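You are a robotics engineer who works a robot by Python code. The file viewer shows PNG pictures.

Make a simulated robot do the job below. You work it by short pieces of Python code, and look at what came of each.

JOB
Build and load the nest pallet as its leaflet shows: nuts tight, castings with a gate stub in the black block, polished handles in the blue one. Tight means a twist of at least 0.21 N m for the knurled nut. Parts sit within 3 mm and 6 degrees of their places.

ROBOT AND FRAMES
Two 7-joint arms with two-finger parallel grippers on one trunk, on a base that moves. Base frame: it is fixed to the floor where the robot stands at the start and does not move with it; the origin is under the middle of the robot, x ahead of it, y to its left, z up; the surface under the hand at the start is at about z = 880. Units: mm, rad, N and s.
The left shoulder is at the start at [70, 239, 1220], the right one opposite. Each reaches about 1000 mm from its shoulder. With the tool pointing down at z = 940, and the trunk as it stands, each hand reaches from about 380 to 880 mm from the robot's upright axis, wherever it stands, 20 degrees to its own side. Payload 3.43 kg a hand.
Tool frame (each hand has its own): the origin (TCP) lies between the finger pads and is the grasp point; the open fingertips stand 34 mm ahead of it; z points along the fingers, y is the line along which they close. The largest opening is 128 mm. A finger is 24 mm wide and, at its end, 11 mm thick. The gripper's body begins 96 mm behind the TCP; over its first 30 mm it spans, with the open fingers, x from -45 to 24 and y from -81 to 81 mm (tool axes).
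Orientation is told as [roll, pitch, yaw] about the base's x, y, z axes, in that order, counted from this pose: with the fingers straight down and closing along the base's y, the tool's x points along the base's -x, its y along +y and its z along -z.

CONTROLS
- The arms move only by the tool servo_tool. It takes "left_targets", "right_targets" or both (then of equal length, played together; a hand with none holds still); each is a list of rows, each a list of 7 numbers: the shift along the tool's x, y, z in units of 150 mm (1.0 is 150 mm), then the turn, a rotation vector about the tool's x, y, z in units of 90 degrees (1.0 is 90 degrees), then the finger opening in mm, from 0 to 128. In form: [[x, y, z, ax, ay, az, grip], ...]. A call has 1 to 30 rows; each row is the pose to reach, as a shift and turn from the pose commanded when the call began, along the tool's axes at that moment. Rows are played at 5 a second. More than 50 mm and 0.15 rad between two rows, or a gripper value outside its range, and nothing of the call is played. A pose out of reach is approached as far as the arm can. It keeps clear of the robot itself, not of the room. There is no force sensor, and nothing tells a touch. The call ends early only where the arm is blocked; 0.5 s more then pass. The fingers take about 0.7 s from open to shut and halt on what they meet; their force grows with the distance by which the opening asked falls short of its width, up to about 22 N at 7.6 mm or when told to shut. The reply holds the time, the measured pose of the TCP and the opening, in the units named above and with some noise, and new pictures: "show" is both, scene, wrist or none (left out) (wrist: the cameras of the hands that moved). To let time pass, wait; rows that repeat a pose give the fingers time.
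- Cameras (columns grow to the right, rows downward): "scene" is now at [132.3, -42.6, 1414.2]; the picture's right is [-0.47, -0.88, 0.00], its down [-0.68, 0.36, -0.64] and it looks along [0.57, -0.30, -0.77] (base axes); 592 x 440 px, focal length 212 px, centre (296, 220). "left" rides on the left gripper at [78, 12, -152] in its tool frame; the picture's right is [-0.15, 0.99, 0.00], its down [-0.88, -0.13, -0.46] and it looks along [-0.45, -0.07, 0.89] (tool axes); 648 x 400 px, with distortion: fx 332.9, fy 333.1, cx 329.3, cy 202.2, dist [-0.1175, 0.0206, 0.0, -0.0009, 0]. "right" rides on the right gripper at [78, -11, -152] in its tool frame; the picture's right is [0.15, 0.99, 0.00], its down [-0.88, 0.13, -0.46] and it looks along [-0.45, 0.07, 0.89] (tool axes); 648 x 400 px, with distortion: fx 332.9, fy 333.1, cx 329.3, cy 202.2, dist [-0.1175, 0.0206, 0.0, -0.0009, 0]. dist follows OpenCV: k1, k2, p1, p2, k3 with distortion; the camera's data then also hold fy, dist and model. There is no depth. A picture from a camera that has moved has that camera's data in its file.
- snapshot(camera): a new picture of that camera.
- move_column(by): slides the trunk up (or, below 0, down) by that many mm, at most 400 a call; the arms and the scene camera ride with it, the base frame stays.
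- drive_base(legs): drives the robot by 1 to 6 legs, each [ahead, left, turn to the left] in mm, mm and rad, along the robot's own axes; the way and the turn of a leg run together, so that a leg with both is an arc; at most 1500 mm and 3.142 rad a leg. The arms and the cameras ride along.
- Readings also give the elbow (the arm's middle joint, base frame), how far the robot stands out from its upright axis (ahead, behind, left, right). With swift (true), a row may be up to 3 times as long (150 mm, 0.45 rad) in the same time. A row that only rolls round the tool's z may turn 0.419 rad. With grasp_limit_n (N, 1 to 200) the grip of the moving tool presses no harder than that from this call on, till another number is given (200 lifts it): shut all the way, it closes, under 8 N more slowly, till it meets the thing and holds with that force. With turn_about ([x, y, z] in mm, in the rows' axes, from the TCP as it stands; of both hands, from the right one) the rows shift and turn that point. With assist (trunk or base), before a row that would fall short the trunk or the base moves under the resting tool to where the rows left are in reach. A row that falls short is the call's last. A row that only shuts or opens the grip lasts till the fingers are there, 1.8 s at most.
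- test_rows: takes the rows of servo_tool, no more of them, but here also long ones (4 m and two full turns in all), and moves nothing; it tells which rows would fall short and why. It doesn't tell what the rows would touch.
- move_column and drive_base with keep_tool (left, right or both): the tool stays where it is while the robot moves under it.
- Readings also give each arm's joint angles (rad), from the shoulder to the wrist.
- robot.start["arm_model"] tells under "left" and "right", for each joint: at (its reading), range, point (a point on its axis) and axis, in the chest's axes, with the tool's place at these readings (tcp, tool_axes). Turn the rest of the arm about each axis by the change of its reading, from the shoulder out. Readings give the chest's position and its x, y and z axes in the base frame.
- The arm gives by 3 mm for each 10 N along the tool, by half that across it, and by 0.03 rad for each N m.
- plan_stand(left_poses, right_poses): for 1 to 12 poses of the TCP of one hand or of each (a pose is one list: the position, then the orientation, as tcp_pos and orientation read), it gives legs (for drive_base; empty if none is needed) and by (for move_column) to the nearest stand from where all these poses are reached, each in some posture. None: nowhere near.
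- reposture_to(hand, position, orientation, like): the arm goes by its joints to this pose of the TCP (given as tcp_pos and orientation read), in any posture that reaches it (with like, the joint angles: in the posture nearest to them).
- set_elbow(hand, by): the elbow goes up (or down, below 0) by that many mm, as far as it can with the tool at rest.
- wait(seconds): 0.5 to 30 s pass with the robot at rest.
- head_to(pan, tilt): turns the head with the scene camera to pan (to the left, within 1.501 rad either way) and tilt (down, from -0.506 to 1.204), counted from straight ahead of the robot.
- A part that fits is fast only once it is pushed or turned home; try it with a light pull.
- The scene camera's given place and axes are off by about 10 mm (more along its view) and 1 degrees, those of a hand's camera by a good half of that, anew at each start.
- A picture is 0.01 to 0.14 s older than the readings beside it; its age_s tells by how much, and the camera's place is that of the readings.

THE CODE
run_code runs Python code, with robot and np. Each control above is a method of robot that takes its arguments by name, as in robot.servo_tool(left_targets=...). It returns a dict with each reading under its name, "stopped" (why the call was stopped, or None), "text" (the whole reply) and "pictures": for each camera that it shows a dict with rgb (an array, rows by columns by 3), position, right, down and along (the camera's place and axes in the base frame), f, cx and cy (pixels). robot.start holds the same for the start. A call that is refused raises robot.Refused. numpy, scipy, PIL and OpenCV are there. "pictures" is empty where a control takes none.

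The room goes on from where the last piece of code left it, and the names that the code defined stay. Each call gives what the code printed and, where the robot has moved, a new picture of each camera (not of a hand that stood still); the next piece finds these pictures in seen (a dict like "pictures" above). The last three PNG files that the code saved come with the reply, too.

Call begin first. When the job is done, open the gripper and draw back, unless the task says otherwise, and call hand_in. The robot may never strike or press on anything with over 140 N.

Request:
begin()

```text
The code runs in /workdir/runs/start0.
time_s: 0.0
left_tcp_pos: [679.8, 52.8, 1199.5]
left_orientation: [0.0, 0.001, -0.002]
left_finger_gap: 128.1
left_joint angles: [1.812, 0.234, -1.367, 1.206, -1.438, 1.892, -2.124]
left_elbow: [479.8, 307.0, 1327.4]
right_tcp_pos: [463.9, -430.7, 1211.9]
right_orientation: [0.003, 0.001, 0.0]
right_finger_gap: 127.9
right_joint angles: [-0.208, 2.204, 0.386, 1.951, -0.953, 1.45, -2.608]
right_elbow: [152.2, -577.9, 1473.0]
trunk travel left (down, up): [-700.0, 240.0]
robot x, y, heading: [-0.3, -1.1, -0.005]
stands out: [734.0, 299.0, 386.0, 667.0]
chest position: [4.7, -1.9, 1219.0]
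chest axes: [[1.0, 0.0, -0.0038], [0.0, 1.0, 0.0014], [0.0038, -0.0014, 1.0]]
head pan, tilt: [-0.485, 0.869]
at 0 s; pictures: scene, right, left
```

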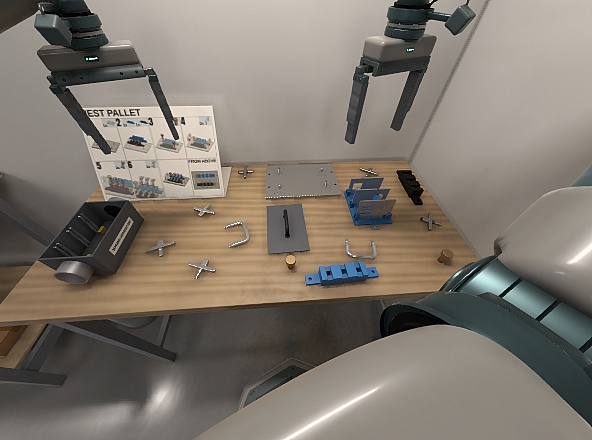

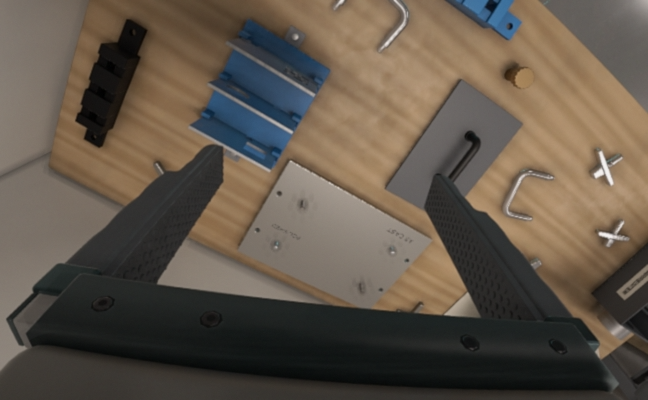

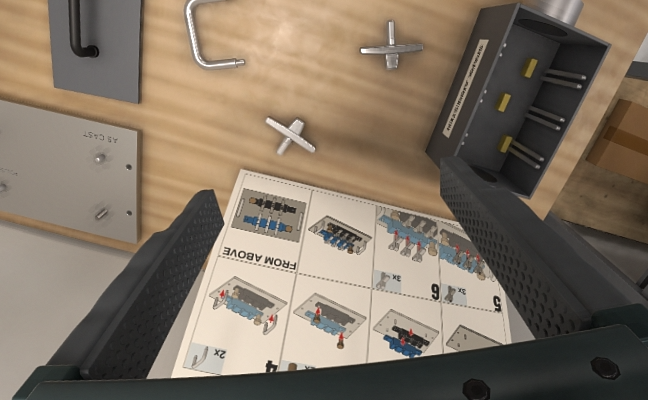

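```python
import numpy as np, cv2, json
from PIL import Image
s=robot.start
print(s.keys())
for k,v in s.items():
    if k not in('pictures','text'): print(k,v)
for k,p in s['pictures'].items():
    print(k,{a:(b if a!='rgb' else b.shape) for a,b in p.items()})
def save(img,name,scale=1,box=None):
    if box is not None:
        img=img[box[1]:box[3],box[0]:box[2]]
    im=Image.fromarray(np.ascontiguousarray(img))
    if scale!=1: im=im.resize((int(im.width*scale),int(im.height*scale)),Image.LANCZOS)
    im.save(name)
save(s['pictures']['scene']['rgb'],'a.png',3,(0,80,500,340))
save(s['pictures']['left']['rgb'][::-1,::-1],'b.png',2)
save(s['pictures']['right']['rgb'][::-1,::-1],'c.png',2)
```

```text
dict_keys(['stopped', 'text', 'time_s', 'left_tcp_pos', 'left_orientation', 'left_finger_gap', 'left_joint angles', 'left_elbow', 'right_tcp_pos', 'right_orientation', 'right_finger_gap', 'right_joint angles', 'right_elbow', 'trunk travel left (down, up)', 'robot x, y, heading', 'stands out', 'chest position', 'chest axes', 'head pan, tilt', 'pictures', 'arm_model'])
stopped None
time_s 0.0
left_tcp_pos [679.8, 52.8, 1199.5]
left_orientation [0.0, 0.001, -0.002]
left_finger_gap 128.1
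left_joint angles [1.812, 0.234, -1.367, 1.206, -1.438, 1.892, -2.124]
left_elbow [479.8, 307.0, 1327.4]
right_tcp_pos [463.9, -430.7, 1211.9]
right_orientation [0.003, 0.001, 0.0]
right_finger_gap 127.9
right_joint angles [-0.208, 2.204, 0.386, 1.951, -0.953, 1.45, -2.608]
right_elbow [152.2, -577.9, 1473.0]
trunk travel left (down, up) [-700.0, 240.0]
robot x, y, heading [-0.3, -1.1, -0.005]
stands out [734.0, 299.0, 386.0, 667.0]
chest position [4.7, -1.9, 1219.0]
chest axes [[1.0, 0.0, -0.0038], [0.0, 1.0, 0.0014], [0.0038, -0.0014, 1.0]]
head pan, tilt [-0.485, 0.869]
arm_model {'left': {'at': [1.812, 0.2337, -1.36624, 1.20602, -1.43833, 1.89246, -2.12372], 'range': [[-1.15192, 2.96706], [-0.40143, 2.56563], [-2.56563, 2.56563], [0.03491, 2.51327], [-2.86234, 2.86234], [-2.00713, 2.00713], [-3.00197, 3.00197]], 'point': [[65.3, 165.1, 0.4], [65.3, 241.2, 0.3], [186.6, 271.0, 30.6], [475.2, 309.5, 109.5], [555.4, 240.8, 148.3], [669.0, 56.1, 221.8], [669.4, 56.0, 166.8]], 'axis': [[0.0, -1.0, 0.0014], [-0.2426, 0.0014, 0.9701], [-0.9437, -0.232, -0.2357], [0.2832, -0.199, -0.9382], [-0.4962, 0.8068, -0.3209], [0.851, 0.5252, 0.0046], [-0.0065, 0.0018, 1.0]], 'slides': [False, False, False, False, False, False, False], 'tcp': [670.5, 55.7, -14.2], 'tool_axes': [[-1.0, 0.0, -0.0065], [0.0, 1.0, -0.0018], [0.0065, -0.0018, -1.0]]}, 'right': {'at': [-0.20822, 2.20487, 0.38554, 1.95128, -0.95243, 1.45037, -2.60682], 'range': [[-1.15192, 2.96706], [-0.40143, 2.56563], [-2.56563, 2.56563], [0.03491, 2.51327], [-2.86234, 2.86234], [-2.00713, 2.00713], [-3.00197, 3.00197]], 'point': [[65.3, -161.5, 0.8], [65.3, -237.7, 1.0], [80.8, -341.1, 75.7], [148.5, -575.2, 253.5], [255.9, -542.4, 260.0], [451.6, -426.6, 233.6], [452.0, -426.7, 178.6]], 'axis': [[0.0, -1.0, 0.0014], [-0.9792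, 0.0003, 0.203], [0.1203, -0.8048, 0.5813], [-0.2167, 0.5502, 0.8065], [0.8549, 0.5058, -0.1154], [-0.5097, 0.8603, -0.005], [0.0066, -0.0019, -1.0]], 'slides': [False, False, False, False, False, False, False], 'tcp': [453.2, -427.0, -2.4], 'tool_axes': [[-1.0, 0.0, -0.0066], [0.0, 1.0, -0.0019], [0.0066, -0.0019, -1.0]]}}
scene {'position': array([ 132.3,  -42.6, 1414.2]), 'right': array([-4.662e-01, -8.847e-01,  5.000e-04]), 'down': array([-0.6781,  0.3569, -0.6425]), 'along': array([ 0.5683, -0.2999, -0.7663]), 'f': 211.5, 'cx': 296.0, 'cy': 220.0, 'age_s': 0.018, 'rgb': (440, 592, 3)}
right {'position': array([ 384.7, -442.2, 1363.7]), 'right': array([-0.1473,  0.9891,  0.    ]), 'down': array([0.8811, 0.1313, 0.4544]), 'along': array([ 0.4494,  0.067 , -0.8908]), 'f': 332.9, 'cx': 329.3, 'cy': 202.2, 'fy': 333.1, 'dist': array([-0.1175,  0.0206,  0.    , -0.0009,  0.    ]), 'model': 'radial', 'age_s': 0.026, 'rgb': (400, 648, 3)}
left {'position': array([ 602.1,   63.3, 1351.9]), 'right': array([ 1.472e-01,  9.891e-01, -3.000e-04]), 'down': array([ 0.8807, -0.131 ,  0.4551]), 'along': array([ 0.4501, -0.0672, -0.8904]), 'f': 332.9, 'cx': 329.3, 'cy': 202.2, 'fy': 333.1, 'dist': array([-0.1175,  0.0206,  0.    , -0.0009,  0.    ]), 'model': 'radial', 'age_s': 0.02, 'rgb': (400, 648, 3)}
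at 0 s; pictures: a.png, b.png, c.png
```

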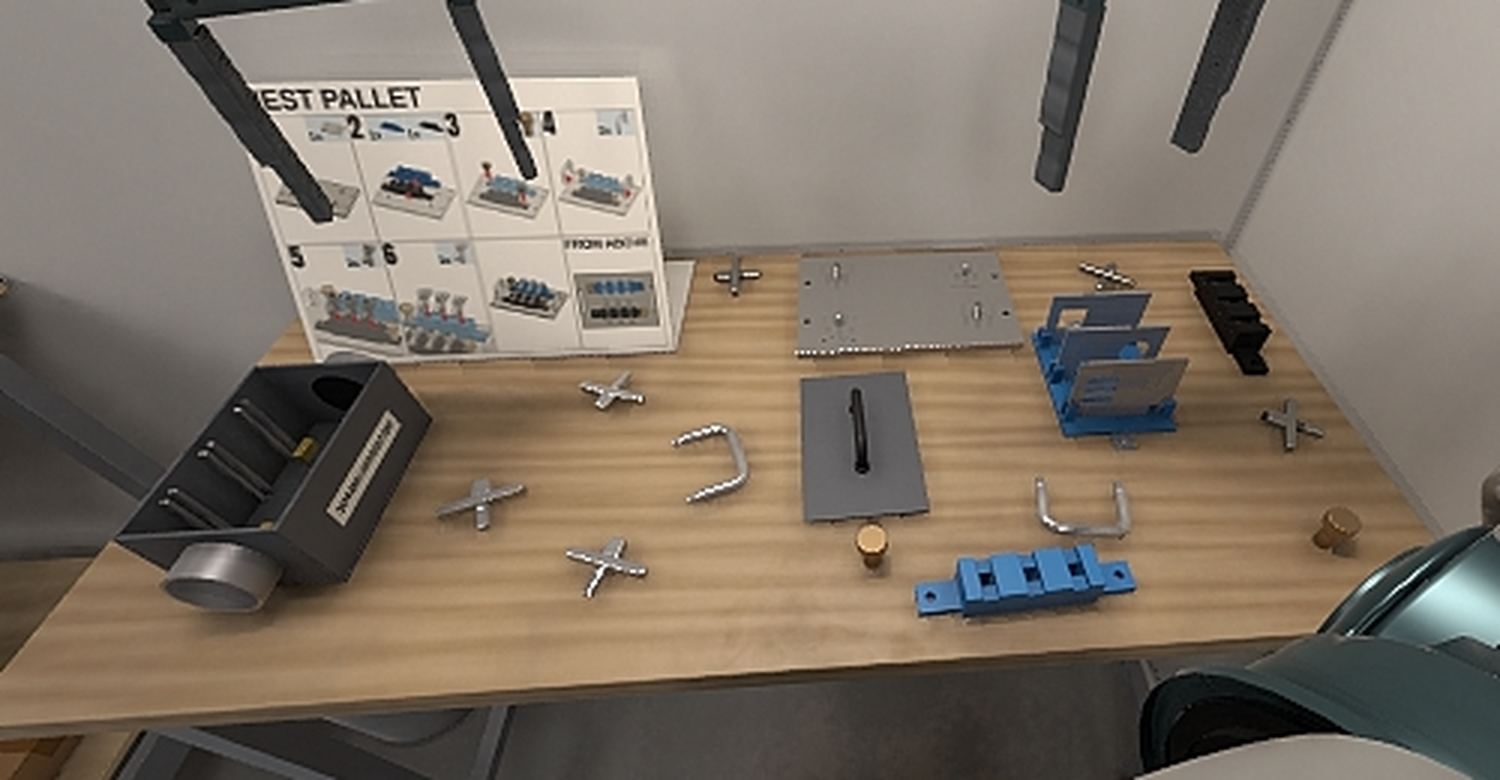

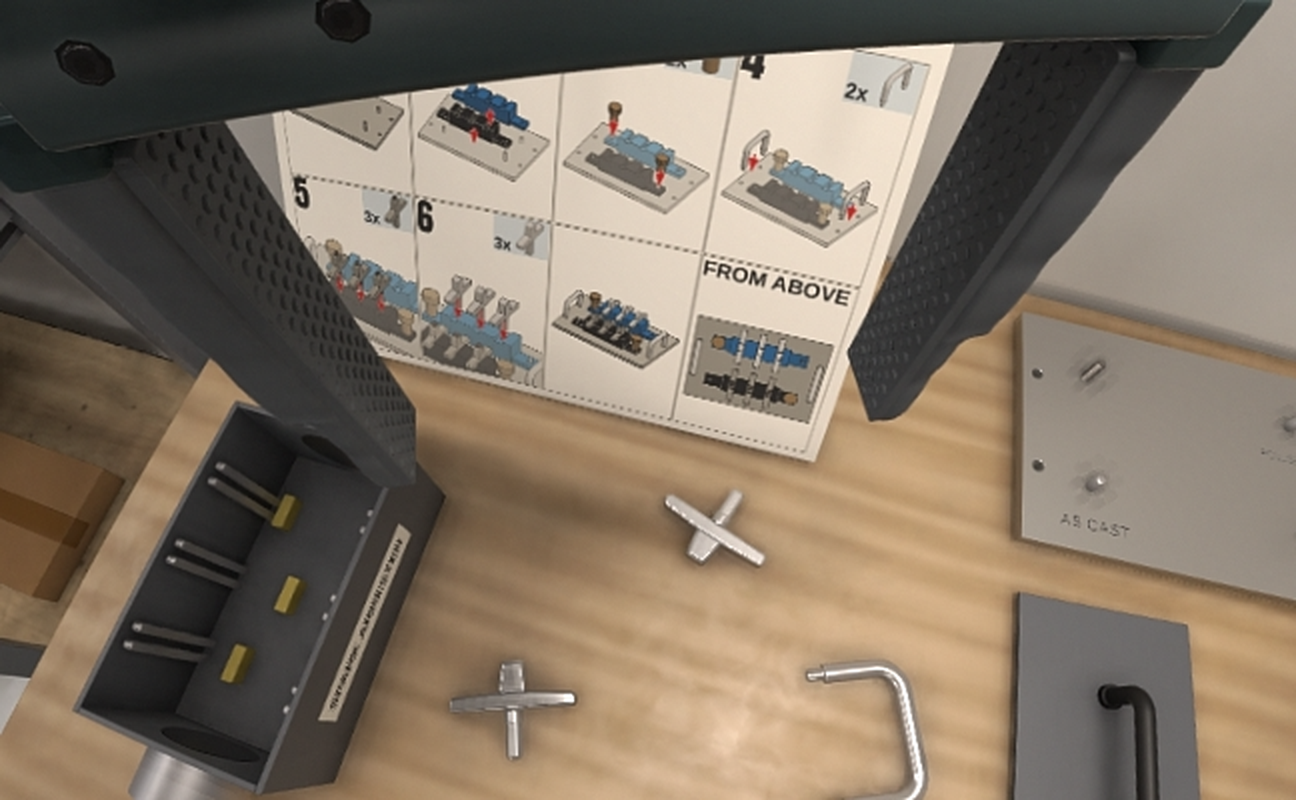

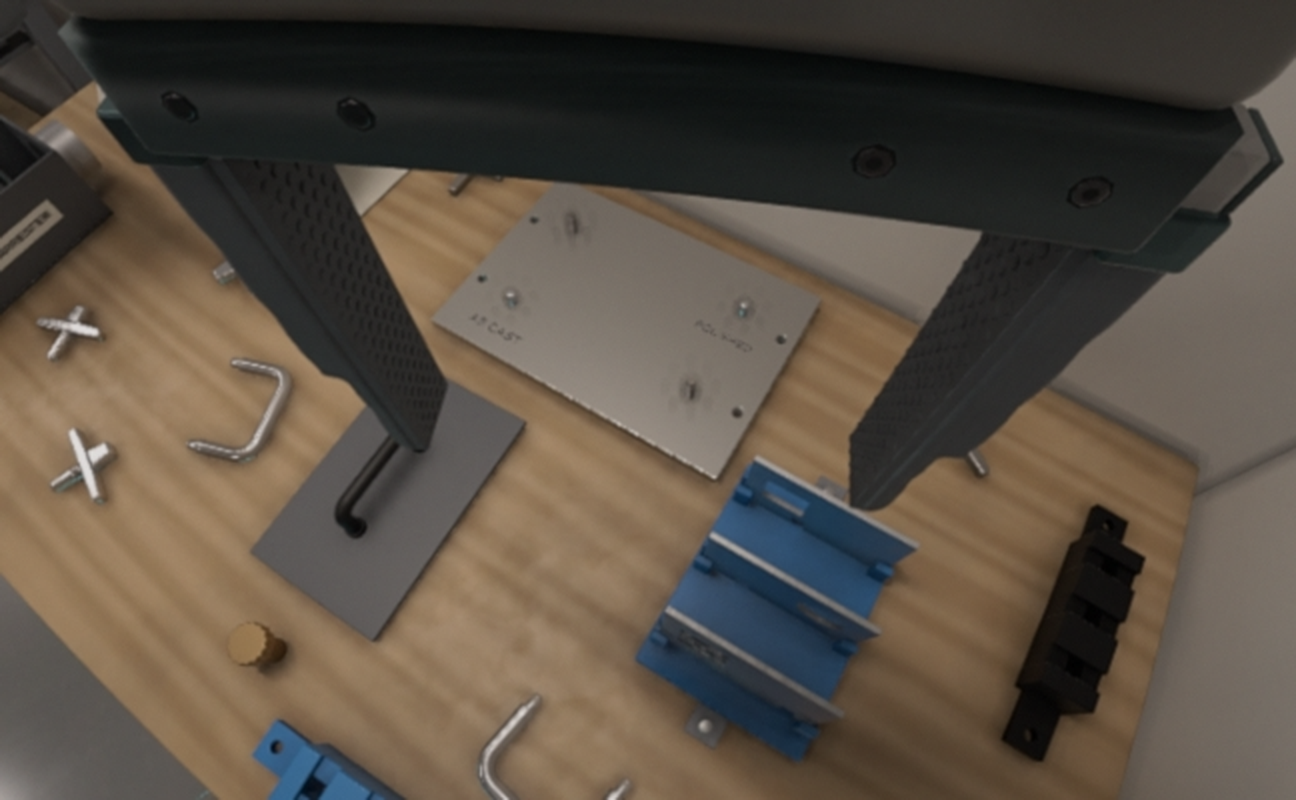

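```python
from scipy.spatial.transform import Rotation as Rot
R0=np.diag([-1.,1,-1])
def Rof(o): return Rot.from_euler('xyz',o).as_matrix()@R0
def oof(R): return Rot.from_matrix(R@R0.T).as_euler('xyz')
def unit(v): v=np.array(v,float); return v/np.linalg.norm(v)
def Kd(p):
    K=np.array([[p['f'],0,p['cx']],[0,p.get('fy',p['f']),p['cy']],[0,0,1.]])
    return K,np.array(p.get('dist',np.zeros(5)),float)
def camR(p):
    M=np.array([p['right'],p['down'],p['along']],float).T
    U,_,Vt=np.linalg.svd(M); return U@Vt
def ray(p,u,v):
    K,d=Kd(p)
    x=cv2.undistortPointsIter(np.array([[[u,v]]],float),K,d,None,None,(cv2.TERM_CRITERIA_COUNT,50,0))[0,0]
    return np.array(p['position'],float),unit(camR(p)@np.array([x[0],x[1],1]))
def onz(p,u,v,z=880):
    o,d=ray(p,u,v); return o+d*(z-o[2])/d[2]
def proj(p,P):
    K,d=Kd(p); P=np.atleast_2d(np.array(P,float))
    Q=(P-np.array(p['position']))@camR(p)
    x=Q[:,0]/Q[:,2]; y=Q[:,1]/Q[:,2]; r2=x*x+y*y
    f=1+d[0]*r2+d[1]*r2*r2+d[4]*r2**3
    xd=x*f+2*d[2]*x*y+d[3]*(r2+2*x*x); yd=y*f+d[2]*(r2+2*y*y)+2*d[3]*x*y
    return np.stack([K[0,0]*xd+K[0,2],K[1,1]*yd+K[1,2]],1)
def tri(obs):
    A=np.zeros((3,3));b=np.zeros(3);rs=[]
    for p,u,v in obs:
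        o,d=ray(p,u,v);M=np.eye(3)-np.outer(d,d);A+=M;b+=M@o;rs.append((o,M))
    X=np.linalg.solve(A,b)
    return X,[round(float(np.linalg.norm(M@(X-o))),2) for o,M in rs]
np.set_printoptions(precision=2,suppress=True,linewidth=160)
sc=s['pictures']['scene'];L=s['pictures']['left'];Rr=s['pictures']['right']
for n,(u,v) in dict(plateFL=(265.5,197.5),plateFR=(340,195),plateBL=(267,165),plateBR=(332,164),tabBR=(407,160),tabFL=(0,322),tabF2=(380,294),leafR=(222,197),leafL=(105,200),blue=(342,276),black=(410,187),nut1=(291,268),nut2=(443,263)).items():
    print(n,onz(sc,u,v))
print('right cam');
for n,(u,v) in dict(plateFL=(431,240),plateFR=(290,160),plateBR=(238,249)).items(): print(n,onz(Rr,u,v))
print(onz(L,137,130),onz(L,241,170))
print(tri([(sc,265.5,197.5),(Rr,431,240),(L,137,130)]))
print(tri([(sc,340,195),(Rr,290,160)]))
```

```text
plateFL [ 673.86 -203.52  880.  ]
plateFR [ 559.08 -449.79  880.  ]
plateBL [ 853.03 -284.52  880.  ]
plateBR [ 731.37 -531.01  880.  ]
tabBR [ 604.48 -834.61  880.  ]
tabFL [575.62 508.24 880.  ]
tabF2 [ 210.94 -326.37  880.  ]
leafR [749.72 -64.95 880.  ]
leafL [929.35 309.5  880.  ]
blue [ 296.23 -269.56  880.  ]
black [ 471.54 -710.55  880.  ]
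nut1 [ 381.44 -158.54  880.  ]
nut2 [ 195.69 -544.42  880.  ]
right cam
plateFL [ 676.06 -218.2   880.  ]
plateFR [ 565.66 -476.29  880.  ]
plateBR [ 744.94 -552.55  880.  ]
[ 678.79 -238.3   880.  ] [766.08 -97.79 880.  ]
(array([ 674.05, -217.54,  886.91]), [15.54, 3.67, 13.97])
(array([ 581.97, -476.74,  846.19]), [3.97, 3.97])
at 0 s; pictures: none, as the robot has not moved
```

```python
ims=[];heads=[]
for pan,tilt in [(-1.4,0.6),(0.9,0.7),(0.0,0.5)]:
    r=robot.head_to(pan=pan,tilt=tilt); heads.append(r['pictures']['scene']); ims.append(r['pictures']['scene']['rgb'])
save(ims[0],'a.png',2);save(ims[1],'b.png',2);save(ims[2],'c.png',2)
print(r['text'])
```

```text
time_s: 5.7
left_tcp_pos: [679.9, 53.0, 1199.6]
left_orientation: [0.0, 0.001, -0.002]
left_finger_gap: 128.1
left_joint angles: [1.812, 0.234, -1.367, 1.204, -1.438, 1.894, -2.124]
left_elbow: [479.5, 304.8, 1327.9]
right_tcp_pos: [463.5, -431.0, 1211.7]
right_orientation: [0.003, 0.001, 0.0]
right_finger_gap: 127.9
right_joint angles: [-0.208, 2.204, 0.384, 1.951, -0.953, 1.452, -2.608]
right_elbow: [151.8, -579.5, 1471.2]
trunk travel left (down, up): [-700.0, 240.0]
robot x, y, heading: [-0.3, -1.1, -0.005]
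stands out: [735.0, 299.0, 386.0, 668.0]
chest position: [4.7, -1.8, 1219.0]
chest axes: [[1.0, 0.0, -0.0038], [0.0, 1.0, 0.0014], [0.0038, -0.0014, 1.0]]
head pan, tilt: [0.0, 0.497]
at 6 s; pictures: scene, a.png, b.png, c.png
```

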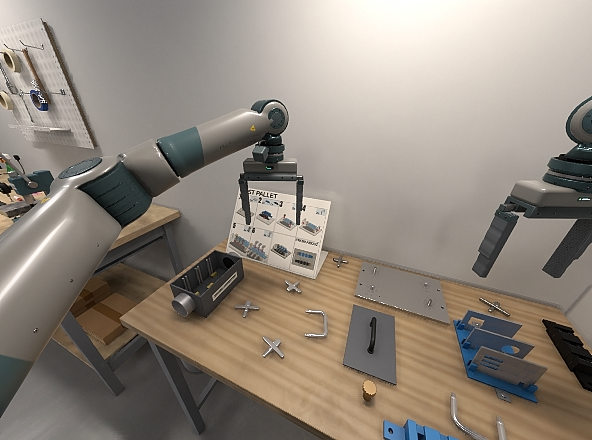

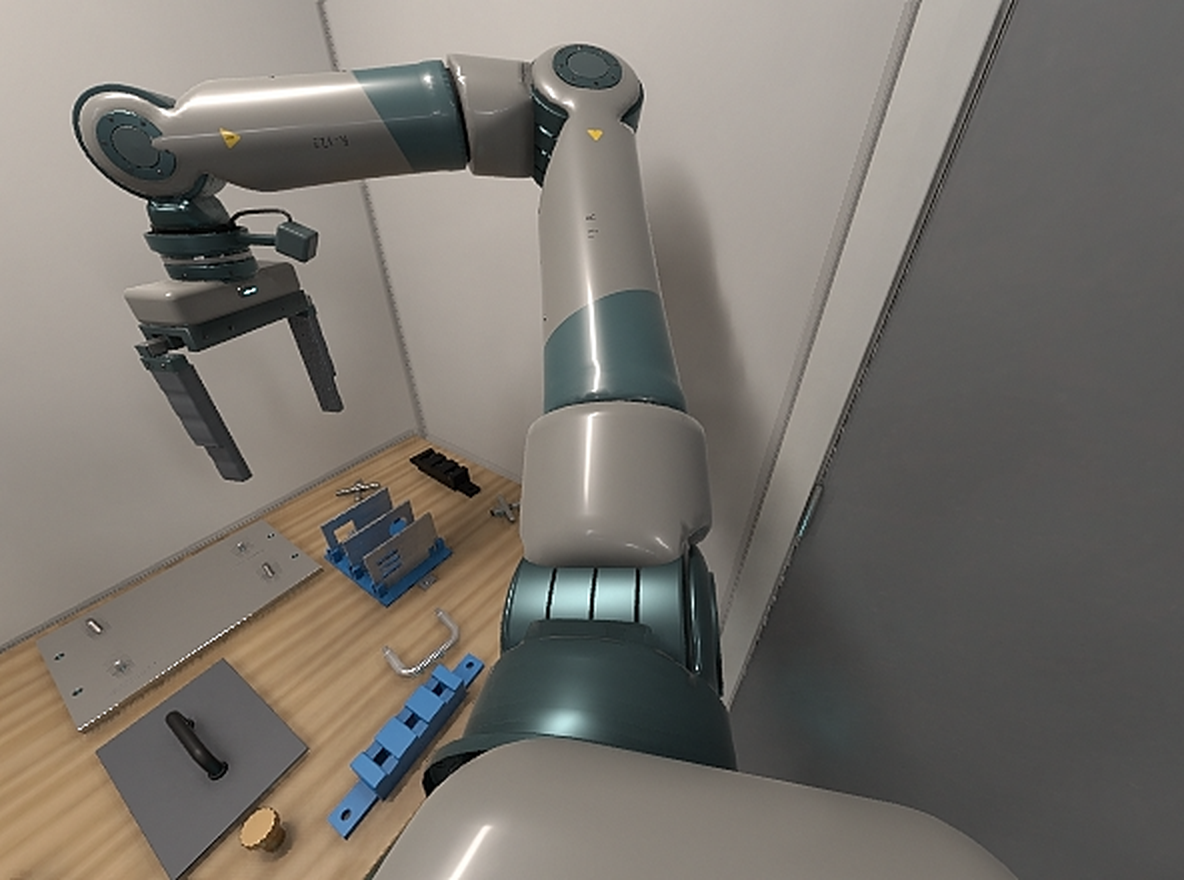

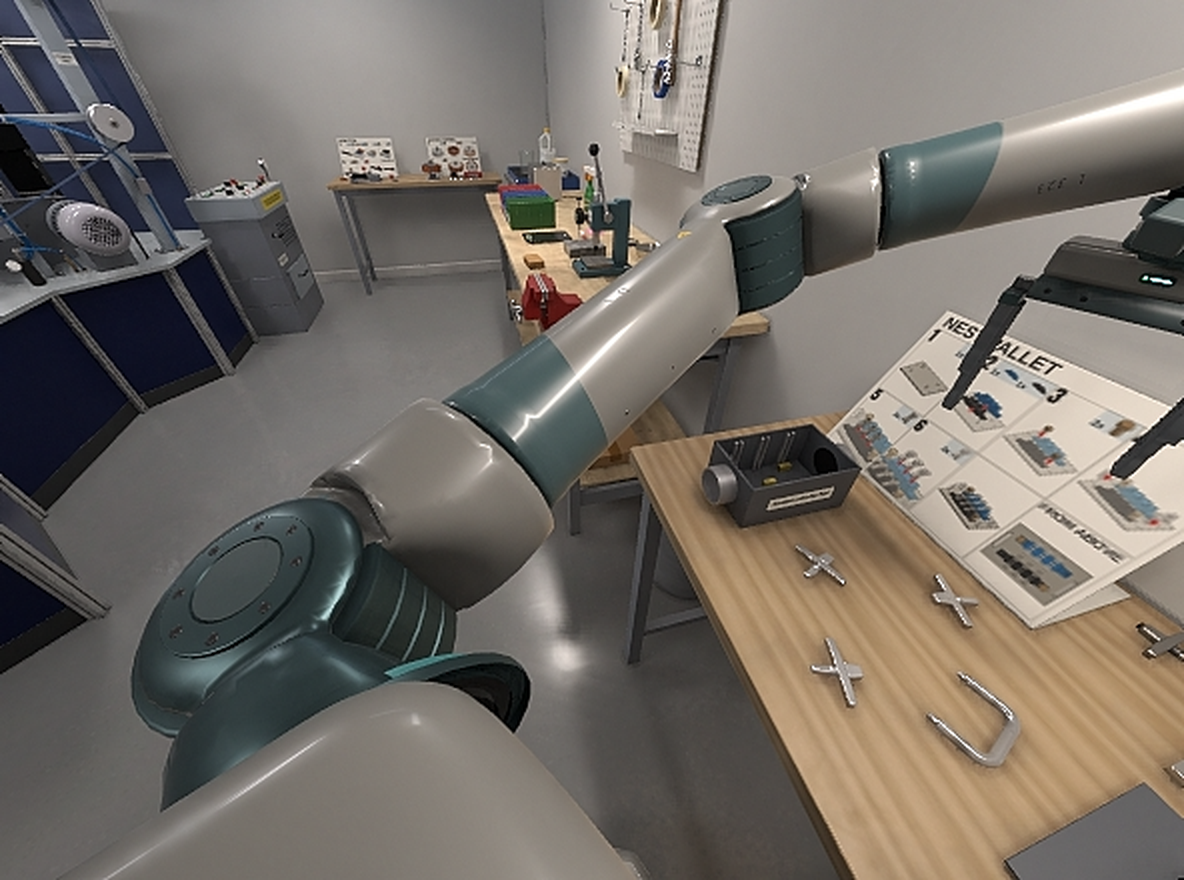

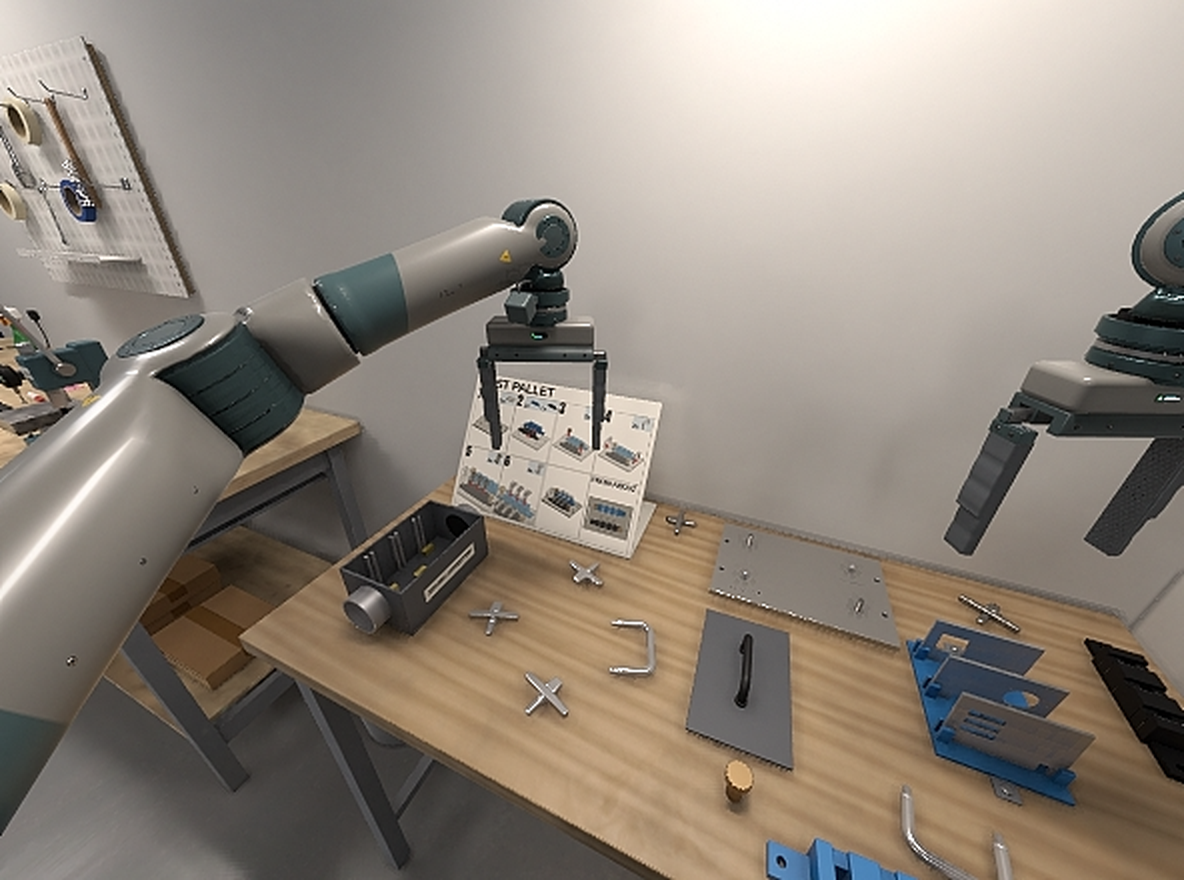

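```python
TH=-0.412
RT=Rot.from_euler('z',TH).as_matrix()   # table->base
def T(P): return np.array(P,float)@RT      # base -> table
def B(P): return np.array(P,float)@RT.T    # table -> base
def xy_int(r1,r2):
    (o1,d1),(o2,d2)=r1,r2
    t=np.linalg.solve(np.array([d1[:2],-d2[:2]]).T,o2[:2]-o1[:2]); return o1+t[0]*d1
c1=ray(heads[0],368/2,250/2); c2=ray(Rr,648-1250/2,400-465/2); c3=ray(sc,440,110)
print(T(xy_int(c1,c2)),T(xy_int(c3,c2)))
for n,(u,v) in dict(tabBR=(1198,466),tabR=(1122,795),tabB=(820,283),plFL=(432,320),plFR=(717,478),plBR=(821,302)).items(): print(n,T(onz(Rr,648-u/2,400-v/2)))
print(T(s['right_elbow']),T(s['left_elbow']),T(s['left_tcp_pos']),T(s['right_tcp_pos']))
for u,v in [(240,638),(455,483),(760,880)]: print(T(onz(heads[2],u/2,v/2)))
print(T(tri([(heads[2],631/2,557/2),(L,241,170)])[0]))
print(T(tri([(heads[2],662/2,403/2),(sc,212.5,105.5)])[0]), T(ray(sc,212.5,105.5)[0]),T(ray(sc,212.5,105.5)[1]))
print(T(tri([(heads[2],(641)/2,420/2),(L,648-905/2,400-83/2)])[0]))
```

```text
[ 812.63 -479.68 1304.95] [1304.73 -877.02  904.8 ]
tabBR [ 932.45 -554.36  880.  ]
tabR [ 655.46 -559.54  880.  ]
tabB [ 923.05 -199.29  880.  ]
plFL [705.92  72.32 880.  ]
plFR [ 710.88 -209.78  880.  ]
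plBR [ 904.36 -208.77  880.  ]
[ 370.88 -468.59 1473.  ] [ 316.72  473.44 1327.4 ] [ 601.77  320.6  1199.5 ] [ 597.55 -208.89 1211.9 ]
[316.46 718.03 880.  ]
[776.91 691.18 880.  ]
[353.19 -24.6  880.  ]
[734.92 225.56 871.21]
[ 898.8   238.56 1117.9 ] [ 138.29   13.94 1414.2 ] [ 0.9   0.26 -0.35]
[ 821.66  250.58 1128.57]
at 6 s; pictures: none, as the robot has not moved
```

```python
d=B([-10,190,0])
r=robot.drive_base(legs=[[float(d[0]),float(d[1]),0],[0,0,TH+0.005]])
print(r['text'])
r=robot.head_to(pan=0,tilt=0.8)
```

```text
time_s: 8.6
left_tcp_pos: [711.3, -40.4, 1200.1]
left_orientation: [0.002, 0.001, -0.409]
left_finger_gap: 128.1
left_joint angles: [1.812, 0.234, -1.367, 1.204, -1.438, 1.894, -2.126]
left_elbow: [632.1, 271.9, 1329.4]
right_tcp_pos: [321.7, -397.9, 1211.9]
right_orientation: [0.001, 0.001, -0.407]
right_finger_gap: 127.9
right_joint angles: [-0.209, 2.206, 0.386, 1.95, -0.951, 1.45, -2.608]
right_elbow: [-19.9, -410.4, 1472.6]
trunk travel left (down, up): [-700.0, 240.0]
robot x, y, heading: [65.0, 179.3, -0.411]
stands out: [735.0, 299.0, 388.0, 666.0]
chest position: [70.2, 177.5, 1218.3]
chest axes: [[0.9178, -0.397, -0.004], [0.397, 0.9178, 0.0005], [0.0035, -0.0021, 1.0]]
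head pan, tilt: [0.0, 0.497]
at 10 s; pictures: scene, right, left
```

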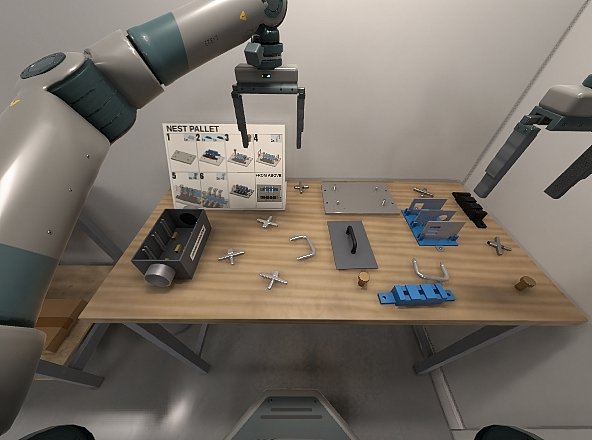

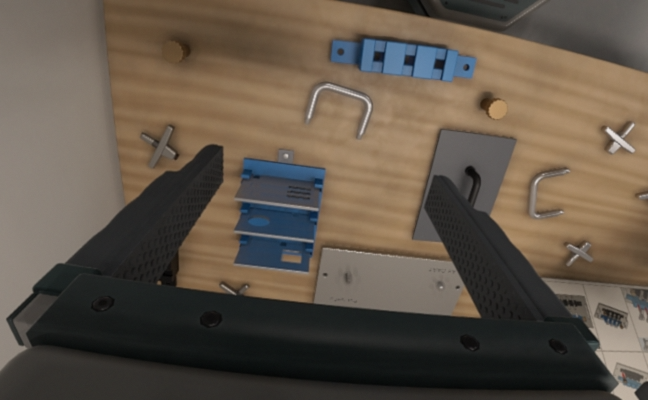

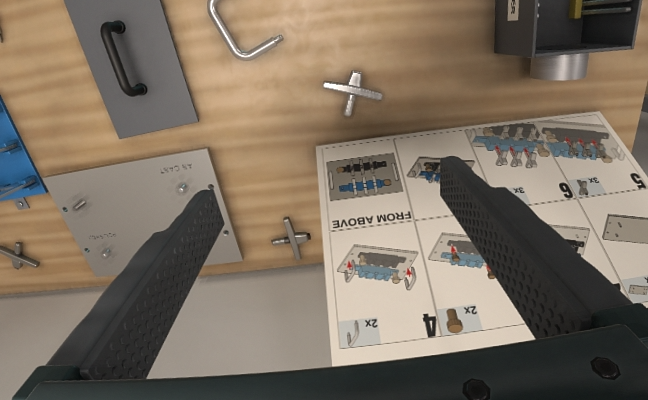

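```python
st={}
grip={'left':128,'right':128}
def upd(r):
    for k,v in r.items():
        if k not in ('pictures',): st[k]=v
    return r
upd(r)
def pose(h): return T(st[h+'_tcp_pos']), RT.T@Rof(st[h+'_orientation'])
def Rd(yaw=0,pitch=0,roll=0):
    # table-frame orientation (deg): first roll/pitch about table axes, then yaw
    return Rot.from_euler('xyz',[roll,pitch,yaw],degrees=True).as_matrix()@R0
def tp(p):
    q=dict(p)
    for k in('position','right','down','along'): q[k]=T(p[k])
    return q
def info(h):
    P,R=pose(h)
    print(h,'P',P,'rpy',np.degrees(oof(R)),'gap',st[h+'_finger_gap'],'q',np.array(st[h+'_joint angles']),'elb',T(st[h+'_elbow']).round(),'t',st['time_s'], 'STOP:'+str(st['stopped']) if st.get('stopped') else '')
def mkrows(P0,Rs,wps,g,step=40,rstep=0.13):
    rows=[];Pa,Ra=P0,Rs
    for Pb,Rb in wps:
        Pb=np.array(Pb,float)
        rv=Rot.from_matrix(Ra.T@Rb).as_rotvec()
        n=max(1,int(np.ceil(max(np.linalg.norm(Pb-Pa)/step,np.linalg.norm(rv)/rstep))))
        for i in range(1,n+1):
            P=Pa+(Pb-Pa)*i/n; R=Ra@Rot.from_rotvec(rv*i/n).as_matrix()
            rows.append((P,R))
        Pa,Ra=Pb,Rb
    return rows
def torows(P0,Rs,ps,g):
    return [[*map(float,Rs.T@(P-P0)/150),*map(float,Rot.from_matrix(Rs.T@R).as_rotvec()/(np.pi/2)),float(g)] for P,R in ps]
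def path(h,wps,g=None,step=40,rstep=0.13,**kw):
    if g is not None: grip[h]=g
    P0,Rs=pose(h)
    ps=mkrows(P0,Rs,wps,grip[h],step,rstep)
    while ps:
        c=ps[:22];ps=ps[22:]
        r=upd(robot.servo_tool(**{h+'_targets':torows(P0,Rs,c,grip[h])},show='none',**kw))
        if r['stopped']: print('STOPPED',r['stopped']); return False
        P0,Rs=c[-1]
    return True
def move(h,P=None,R=None,g=None,**kw):
    P0,Rs=pose(h)
    return path(h,[(P0 if P is None else P,Rs if R is None else R)],g,**kw)
def rel(h,d,**kw):
    P0,Rs=pose(h); return path(h,[(P0+np.array(d,float),Rs)],**kw)
def setgrip(h,g,n=1,**kw):
    grip[h]=g
    r=upd(robot.servo_tool(**{h+'_targets':[[0,0,0,0,0,0,float(g)]]*n},show='none',**kw)); return r[h+'_finger_gap']
def test(h,wps):
    P0,Rs=pose(h)
    r=robot.test_rows(**{h+'_targets':torows(P0,Rs,[(np.array(P,float),R) for P,R in wps],grip[h])})
    print(r['text'])
pics={}
def snap(c,name=None):
    r=robot.snapshot(camera=c); p=tp(r['pictures'][c])
    if c!='scene': p['tcp']=pose(c); p['gap']=st[c+'_finger_gap']
    if name: pics[name]=p
    return p
def show(p,fn,scale=2,box=None,flip=False):
    im=p['rgb']
    if box is not None: im=im[box[1]:box[3],box[0]:box[2]]
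    if flip: im=im[::-1,::-1]
    save(im,fn,scale)
pics['L0']=tp(L);pics['R0']=tp(Rr);pics['S0']=tp(sc)
for k,n in(('left','L1'),('right','R1'),('scene','S1')): pics[n]=tp(seen[k])
info('left');info('right')
p=pics['L1']
for uv in[(316,145),(600,111)]: print(onz(p,*uv))
print(tri([(pics['S1'],284,124),(pics['S0'],212.5,105.5)]))
print(tri([(pics['L1'],345,348),(pics['L0'],648-928/2,400-66/2)]))
test('left',[((600,330,1200),Rd(0,-20)),((640,330,1120),Rd(0,-40))])
```

```text
left P [ 669.06  245.79 1198.8 ] rpy [0.11 0.06 0.17] gap 128.1 q [ 1.81  0.23 -1.37  1.2  -1.44  1.89 -2.13] elb [ 470.  502. 1329.] t 9.8 
right P [ 453.15 -238.06 1212.6 ] rpy [0.06 0.06 0.29] gap 127.9 q [-0.21  2.2   0.39  1.95 -0.95  1.45 -2.61] elb [ 146. -384. 1470.] t 9.8 
[733.77 217.8  880.  ]
[734.72 652.85 880.  ]
(array([ 893.88,  234.72, 1121.85]), [0.33, 0.33])
(array([ 847.78,  234.87, 1144.32]), [0.89, 0.89])
every row is in reach
at 10 s; pictures: scene
```

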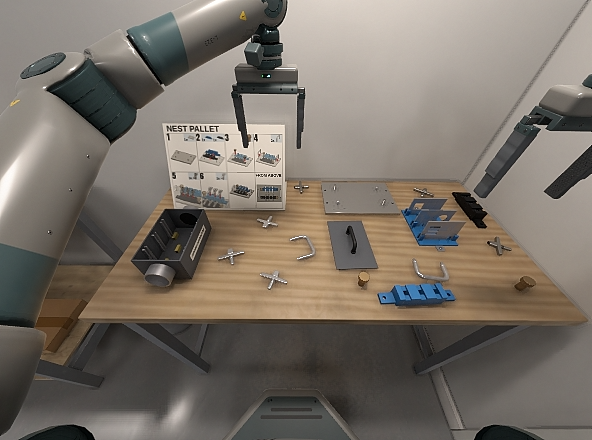

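```python
CAM={'left':np.array([78,12,-152.]),'right':np.array([78,-11,-152.])}
def leafpose(sv,b,d,th=48):
    R=Rd(0,-th); c=np.array([734,b,880.])+sv*np.array([.49,0,.87])+d*np.array([-.87,0,.49])
    return c-R@CAM['left'],R
path('left',[((620,300,1200),Rd(0,-25)),leafpose(70,330,270)])
info('left');p=snap('left','leaf1');show(p,'a.png',3,(100,0,560,290),True)
path('left',[leafpose(70,545,270)])
info('left');p=snap('left','leaf2');show(p,'b.png',3,(100,0,560,290),True)
```

```text
left P [ 696.98  320.74 1031.1 ] rpy [  0.06 -47.73   0.29] gap 128.1 q [ 1.56  0.6  -1.65  2.   -2.44  1.4  -1.63] elb [ 429.  647. 1216.] t 12.9 
left P [ 698.37  532.08 1029.4 ] rpy [  0.17 -48.07  -0.23] gap 128.1 q [ 1.56  1.05 -1.66  2.   -2.39  1.06 -1.95] elb [ 300.  787. 1218.] t 15.4
at 15 s; pictures: scene, left, a.png, b.png
```

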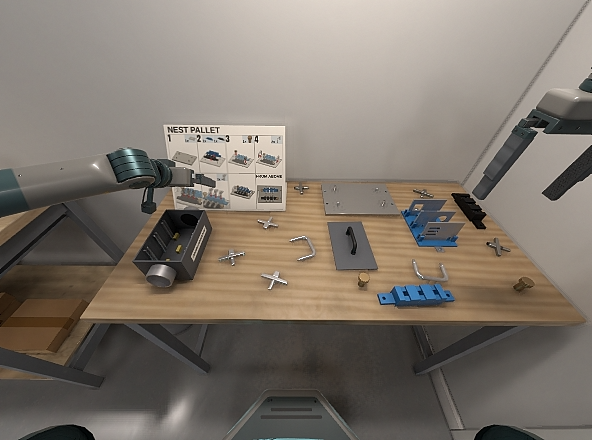

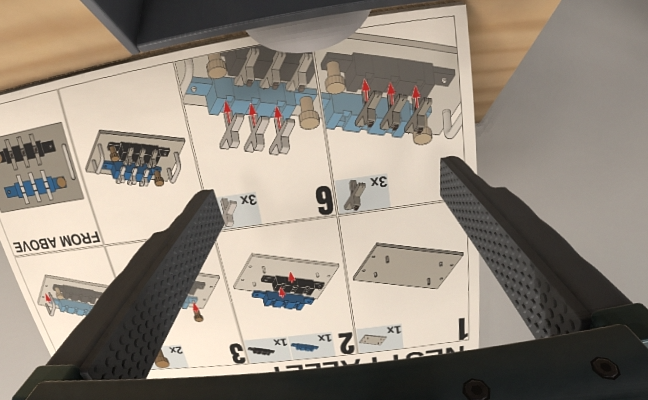

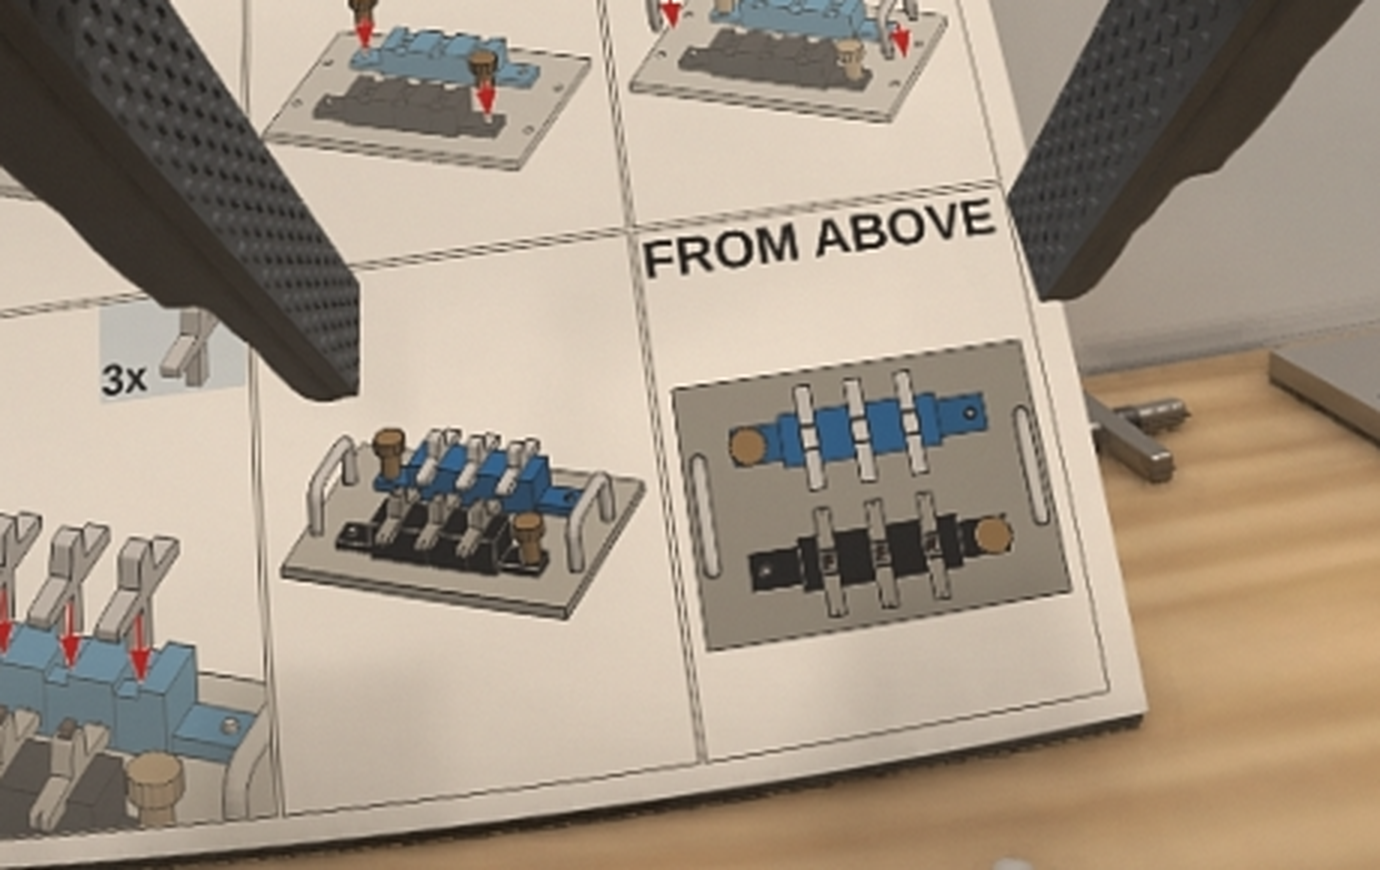

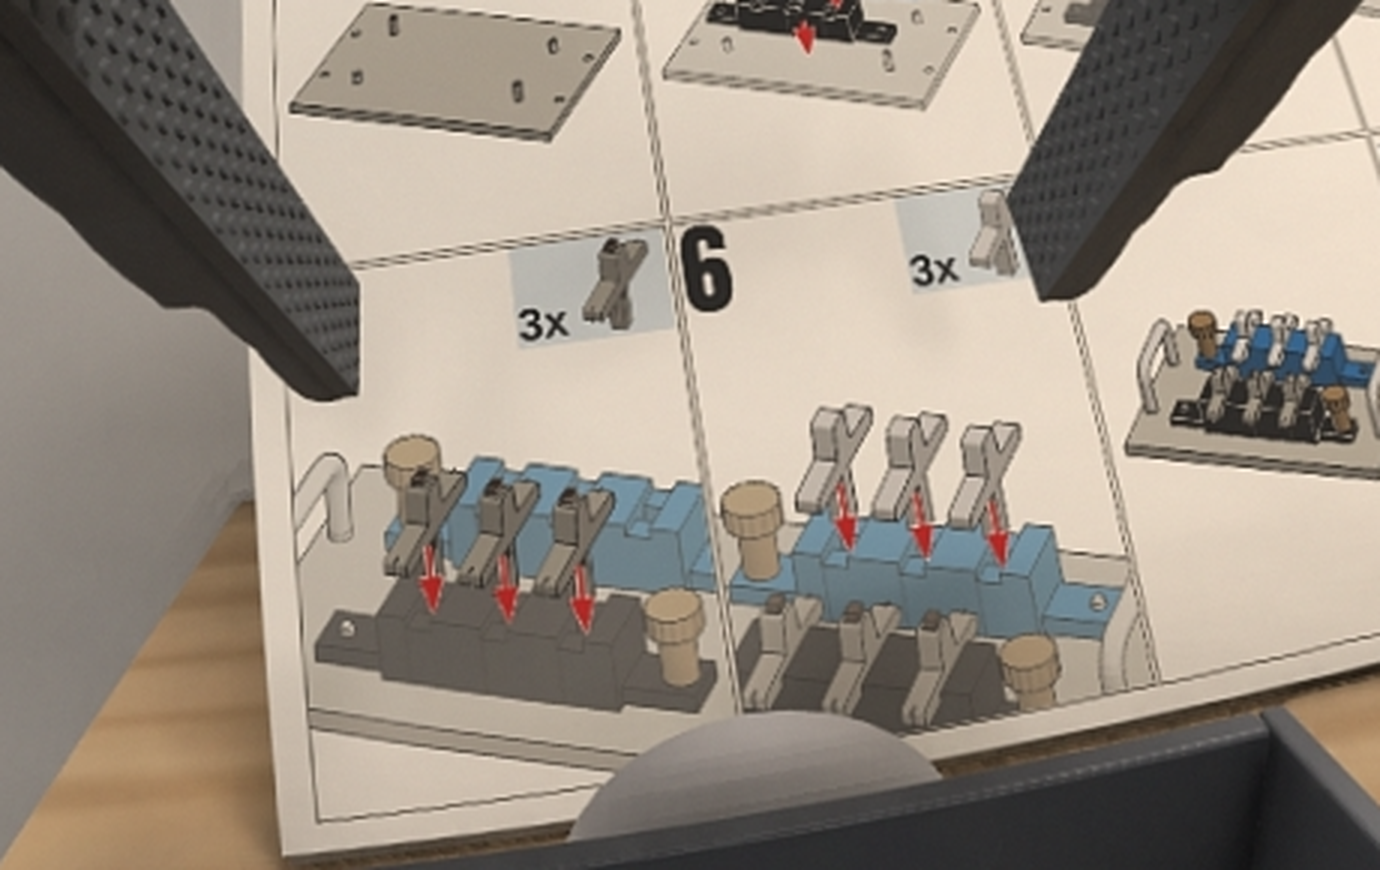

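```python
path('left',[leafpose(190,530,250)])
info('left');p=snap('left','leaf3');show(p,'a.png',3,(100,0,560,290),True)
path('left',[leafpose(190,325,250)])
info('left');p=snap('left','leaf4');show(p,'b.png',3,(100,0,560,290),True)
show(pics['leaf1'],'c.png',7,(200,60,400,170),True)
```

```text
left P [ 775.81  518.45 1122.5 ] rpy [  0.   -48.01  -0.29] gap 128.1 q [ 1.7   0.9  -1.6   1.74 -2.15  1.09 -2.16] elb [ 348.  745. 1259.] t 16.8 
left P [ 776.26  313.15 1126.8 ] rpy [ -0.4  -48.13   0.74] gap 128.1 q [ 1.71  0.52 -1.6   1.72 -2.25  1.31 -1.83] elb [ 443.  614. 1277.] t 18.6
at 19 s; pictures: scene, left, a.png, b.png, c.png
```

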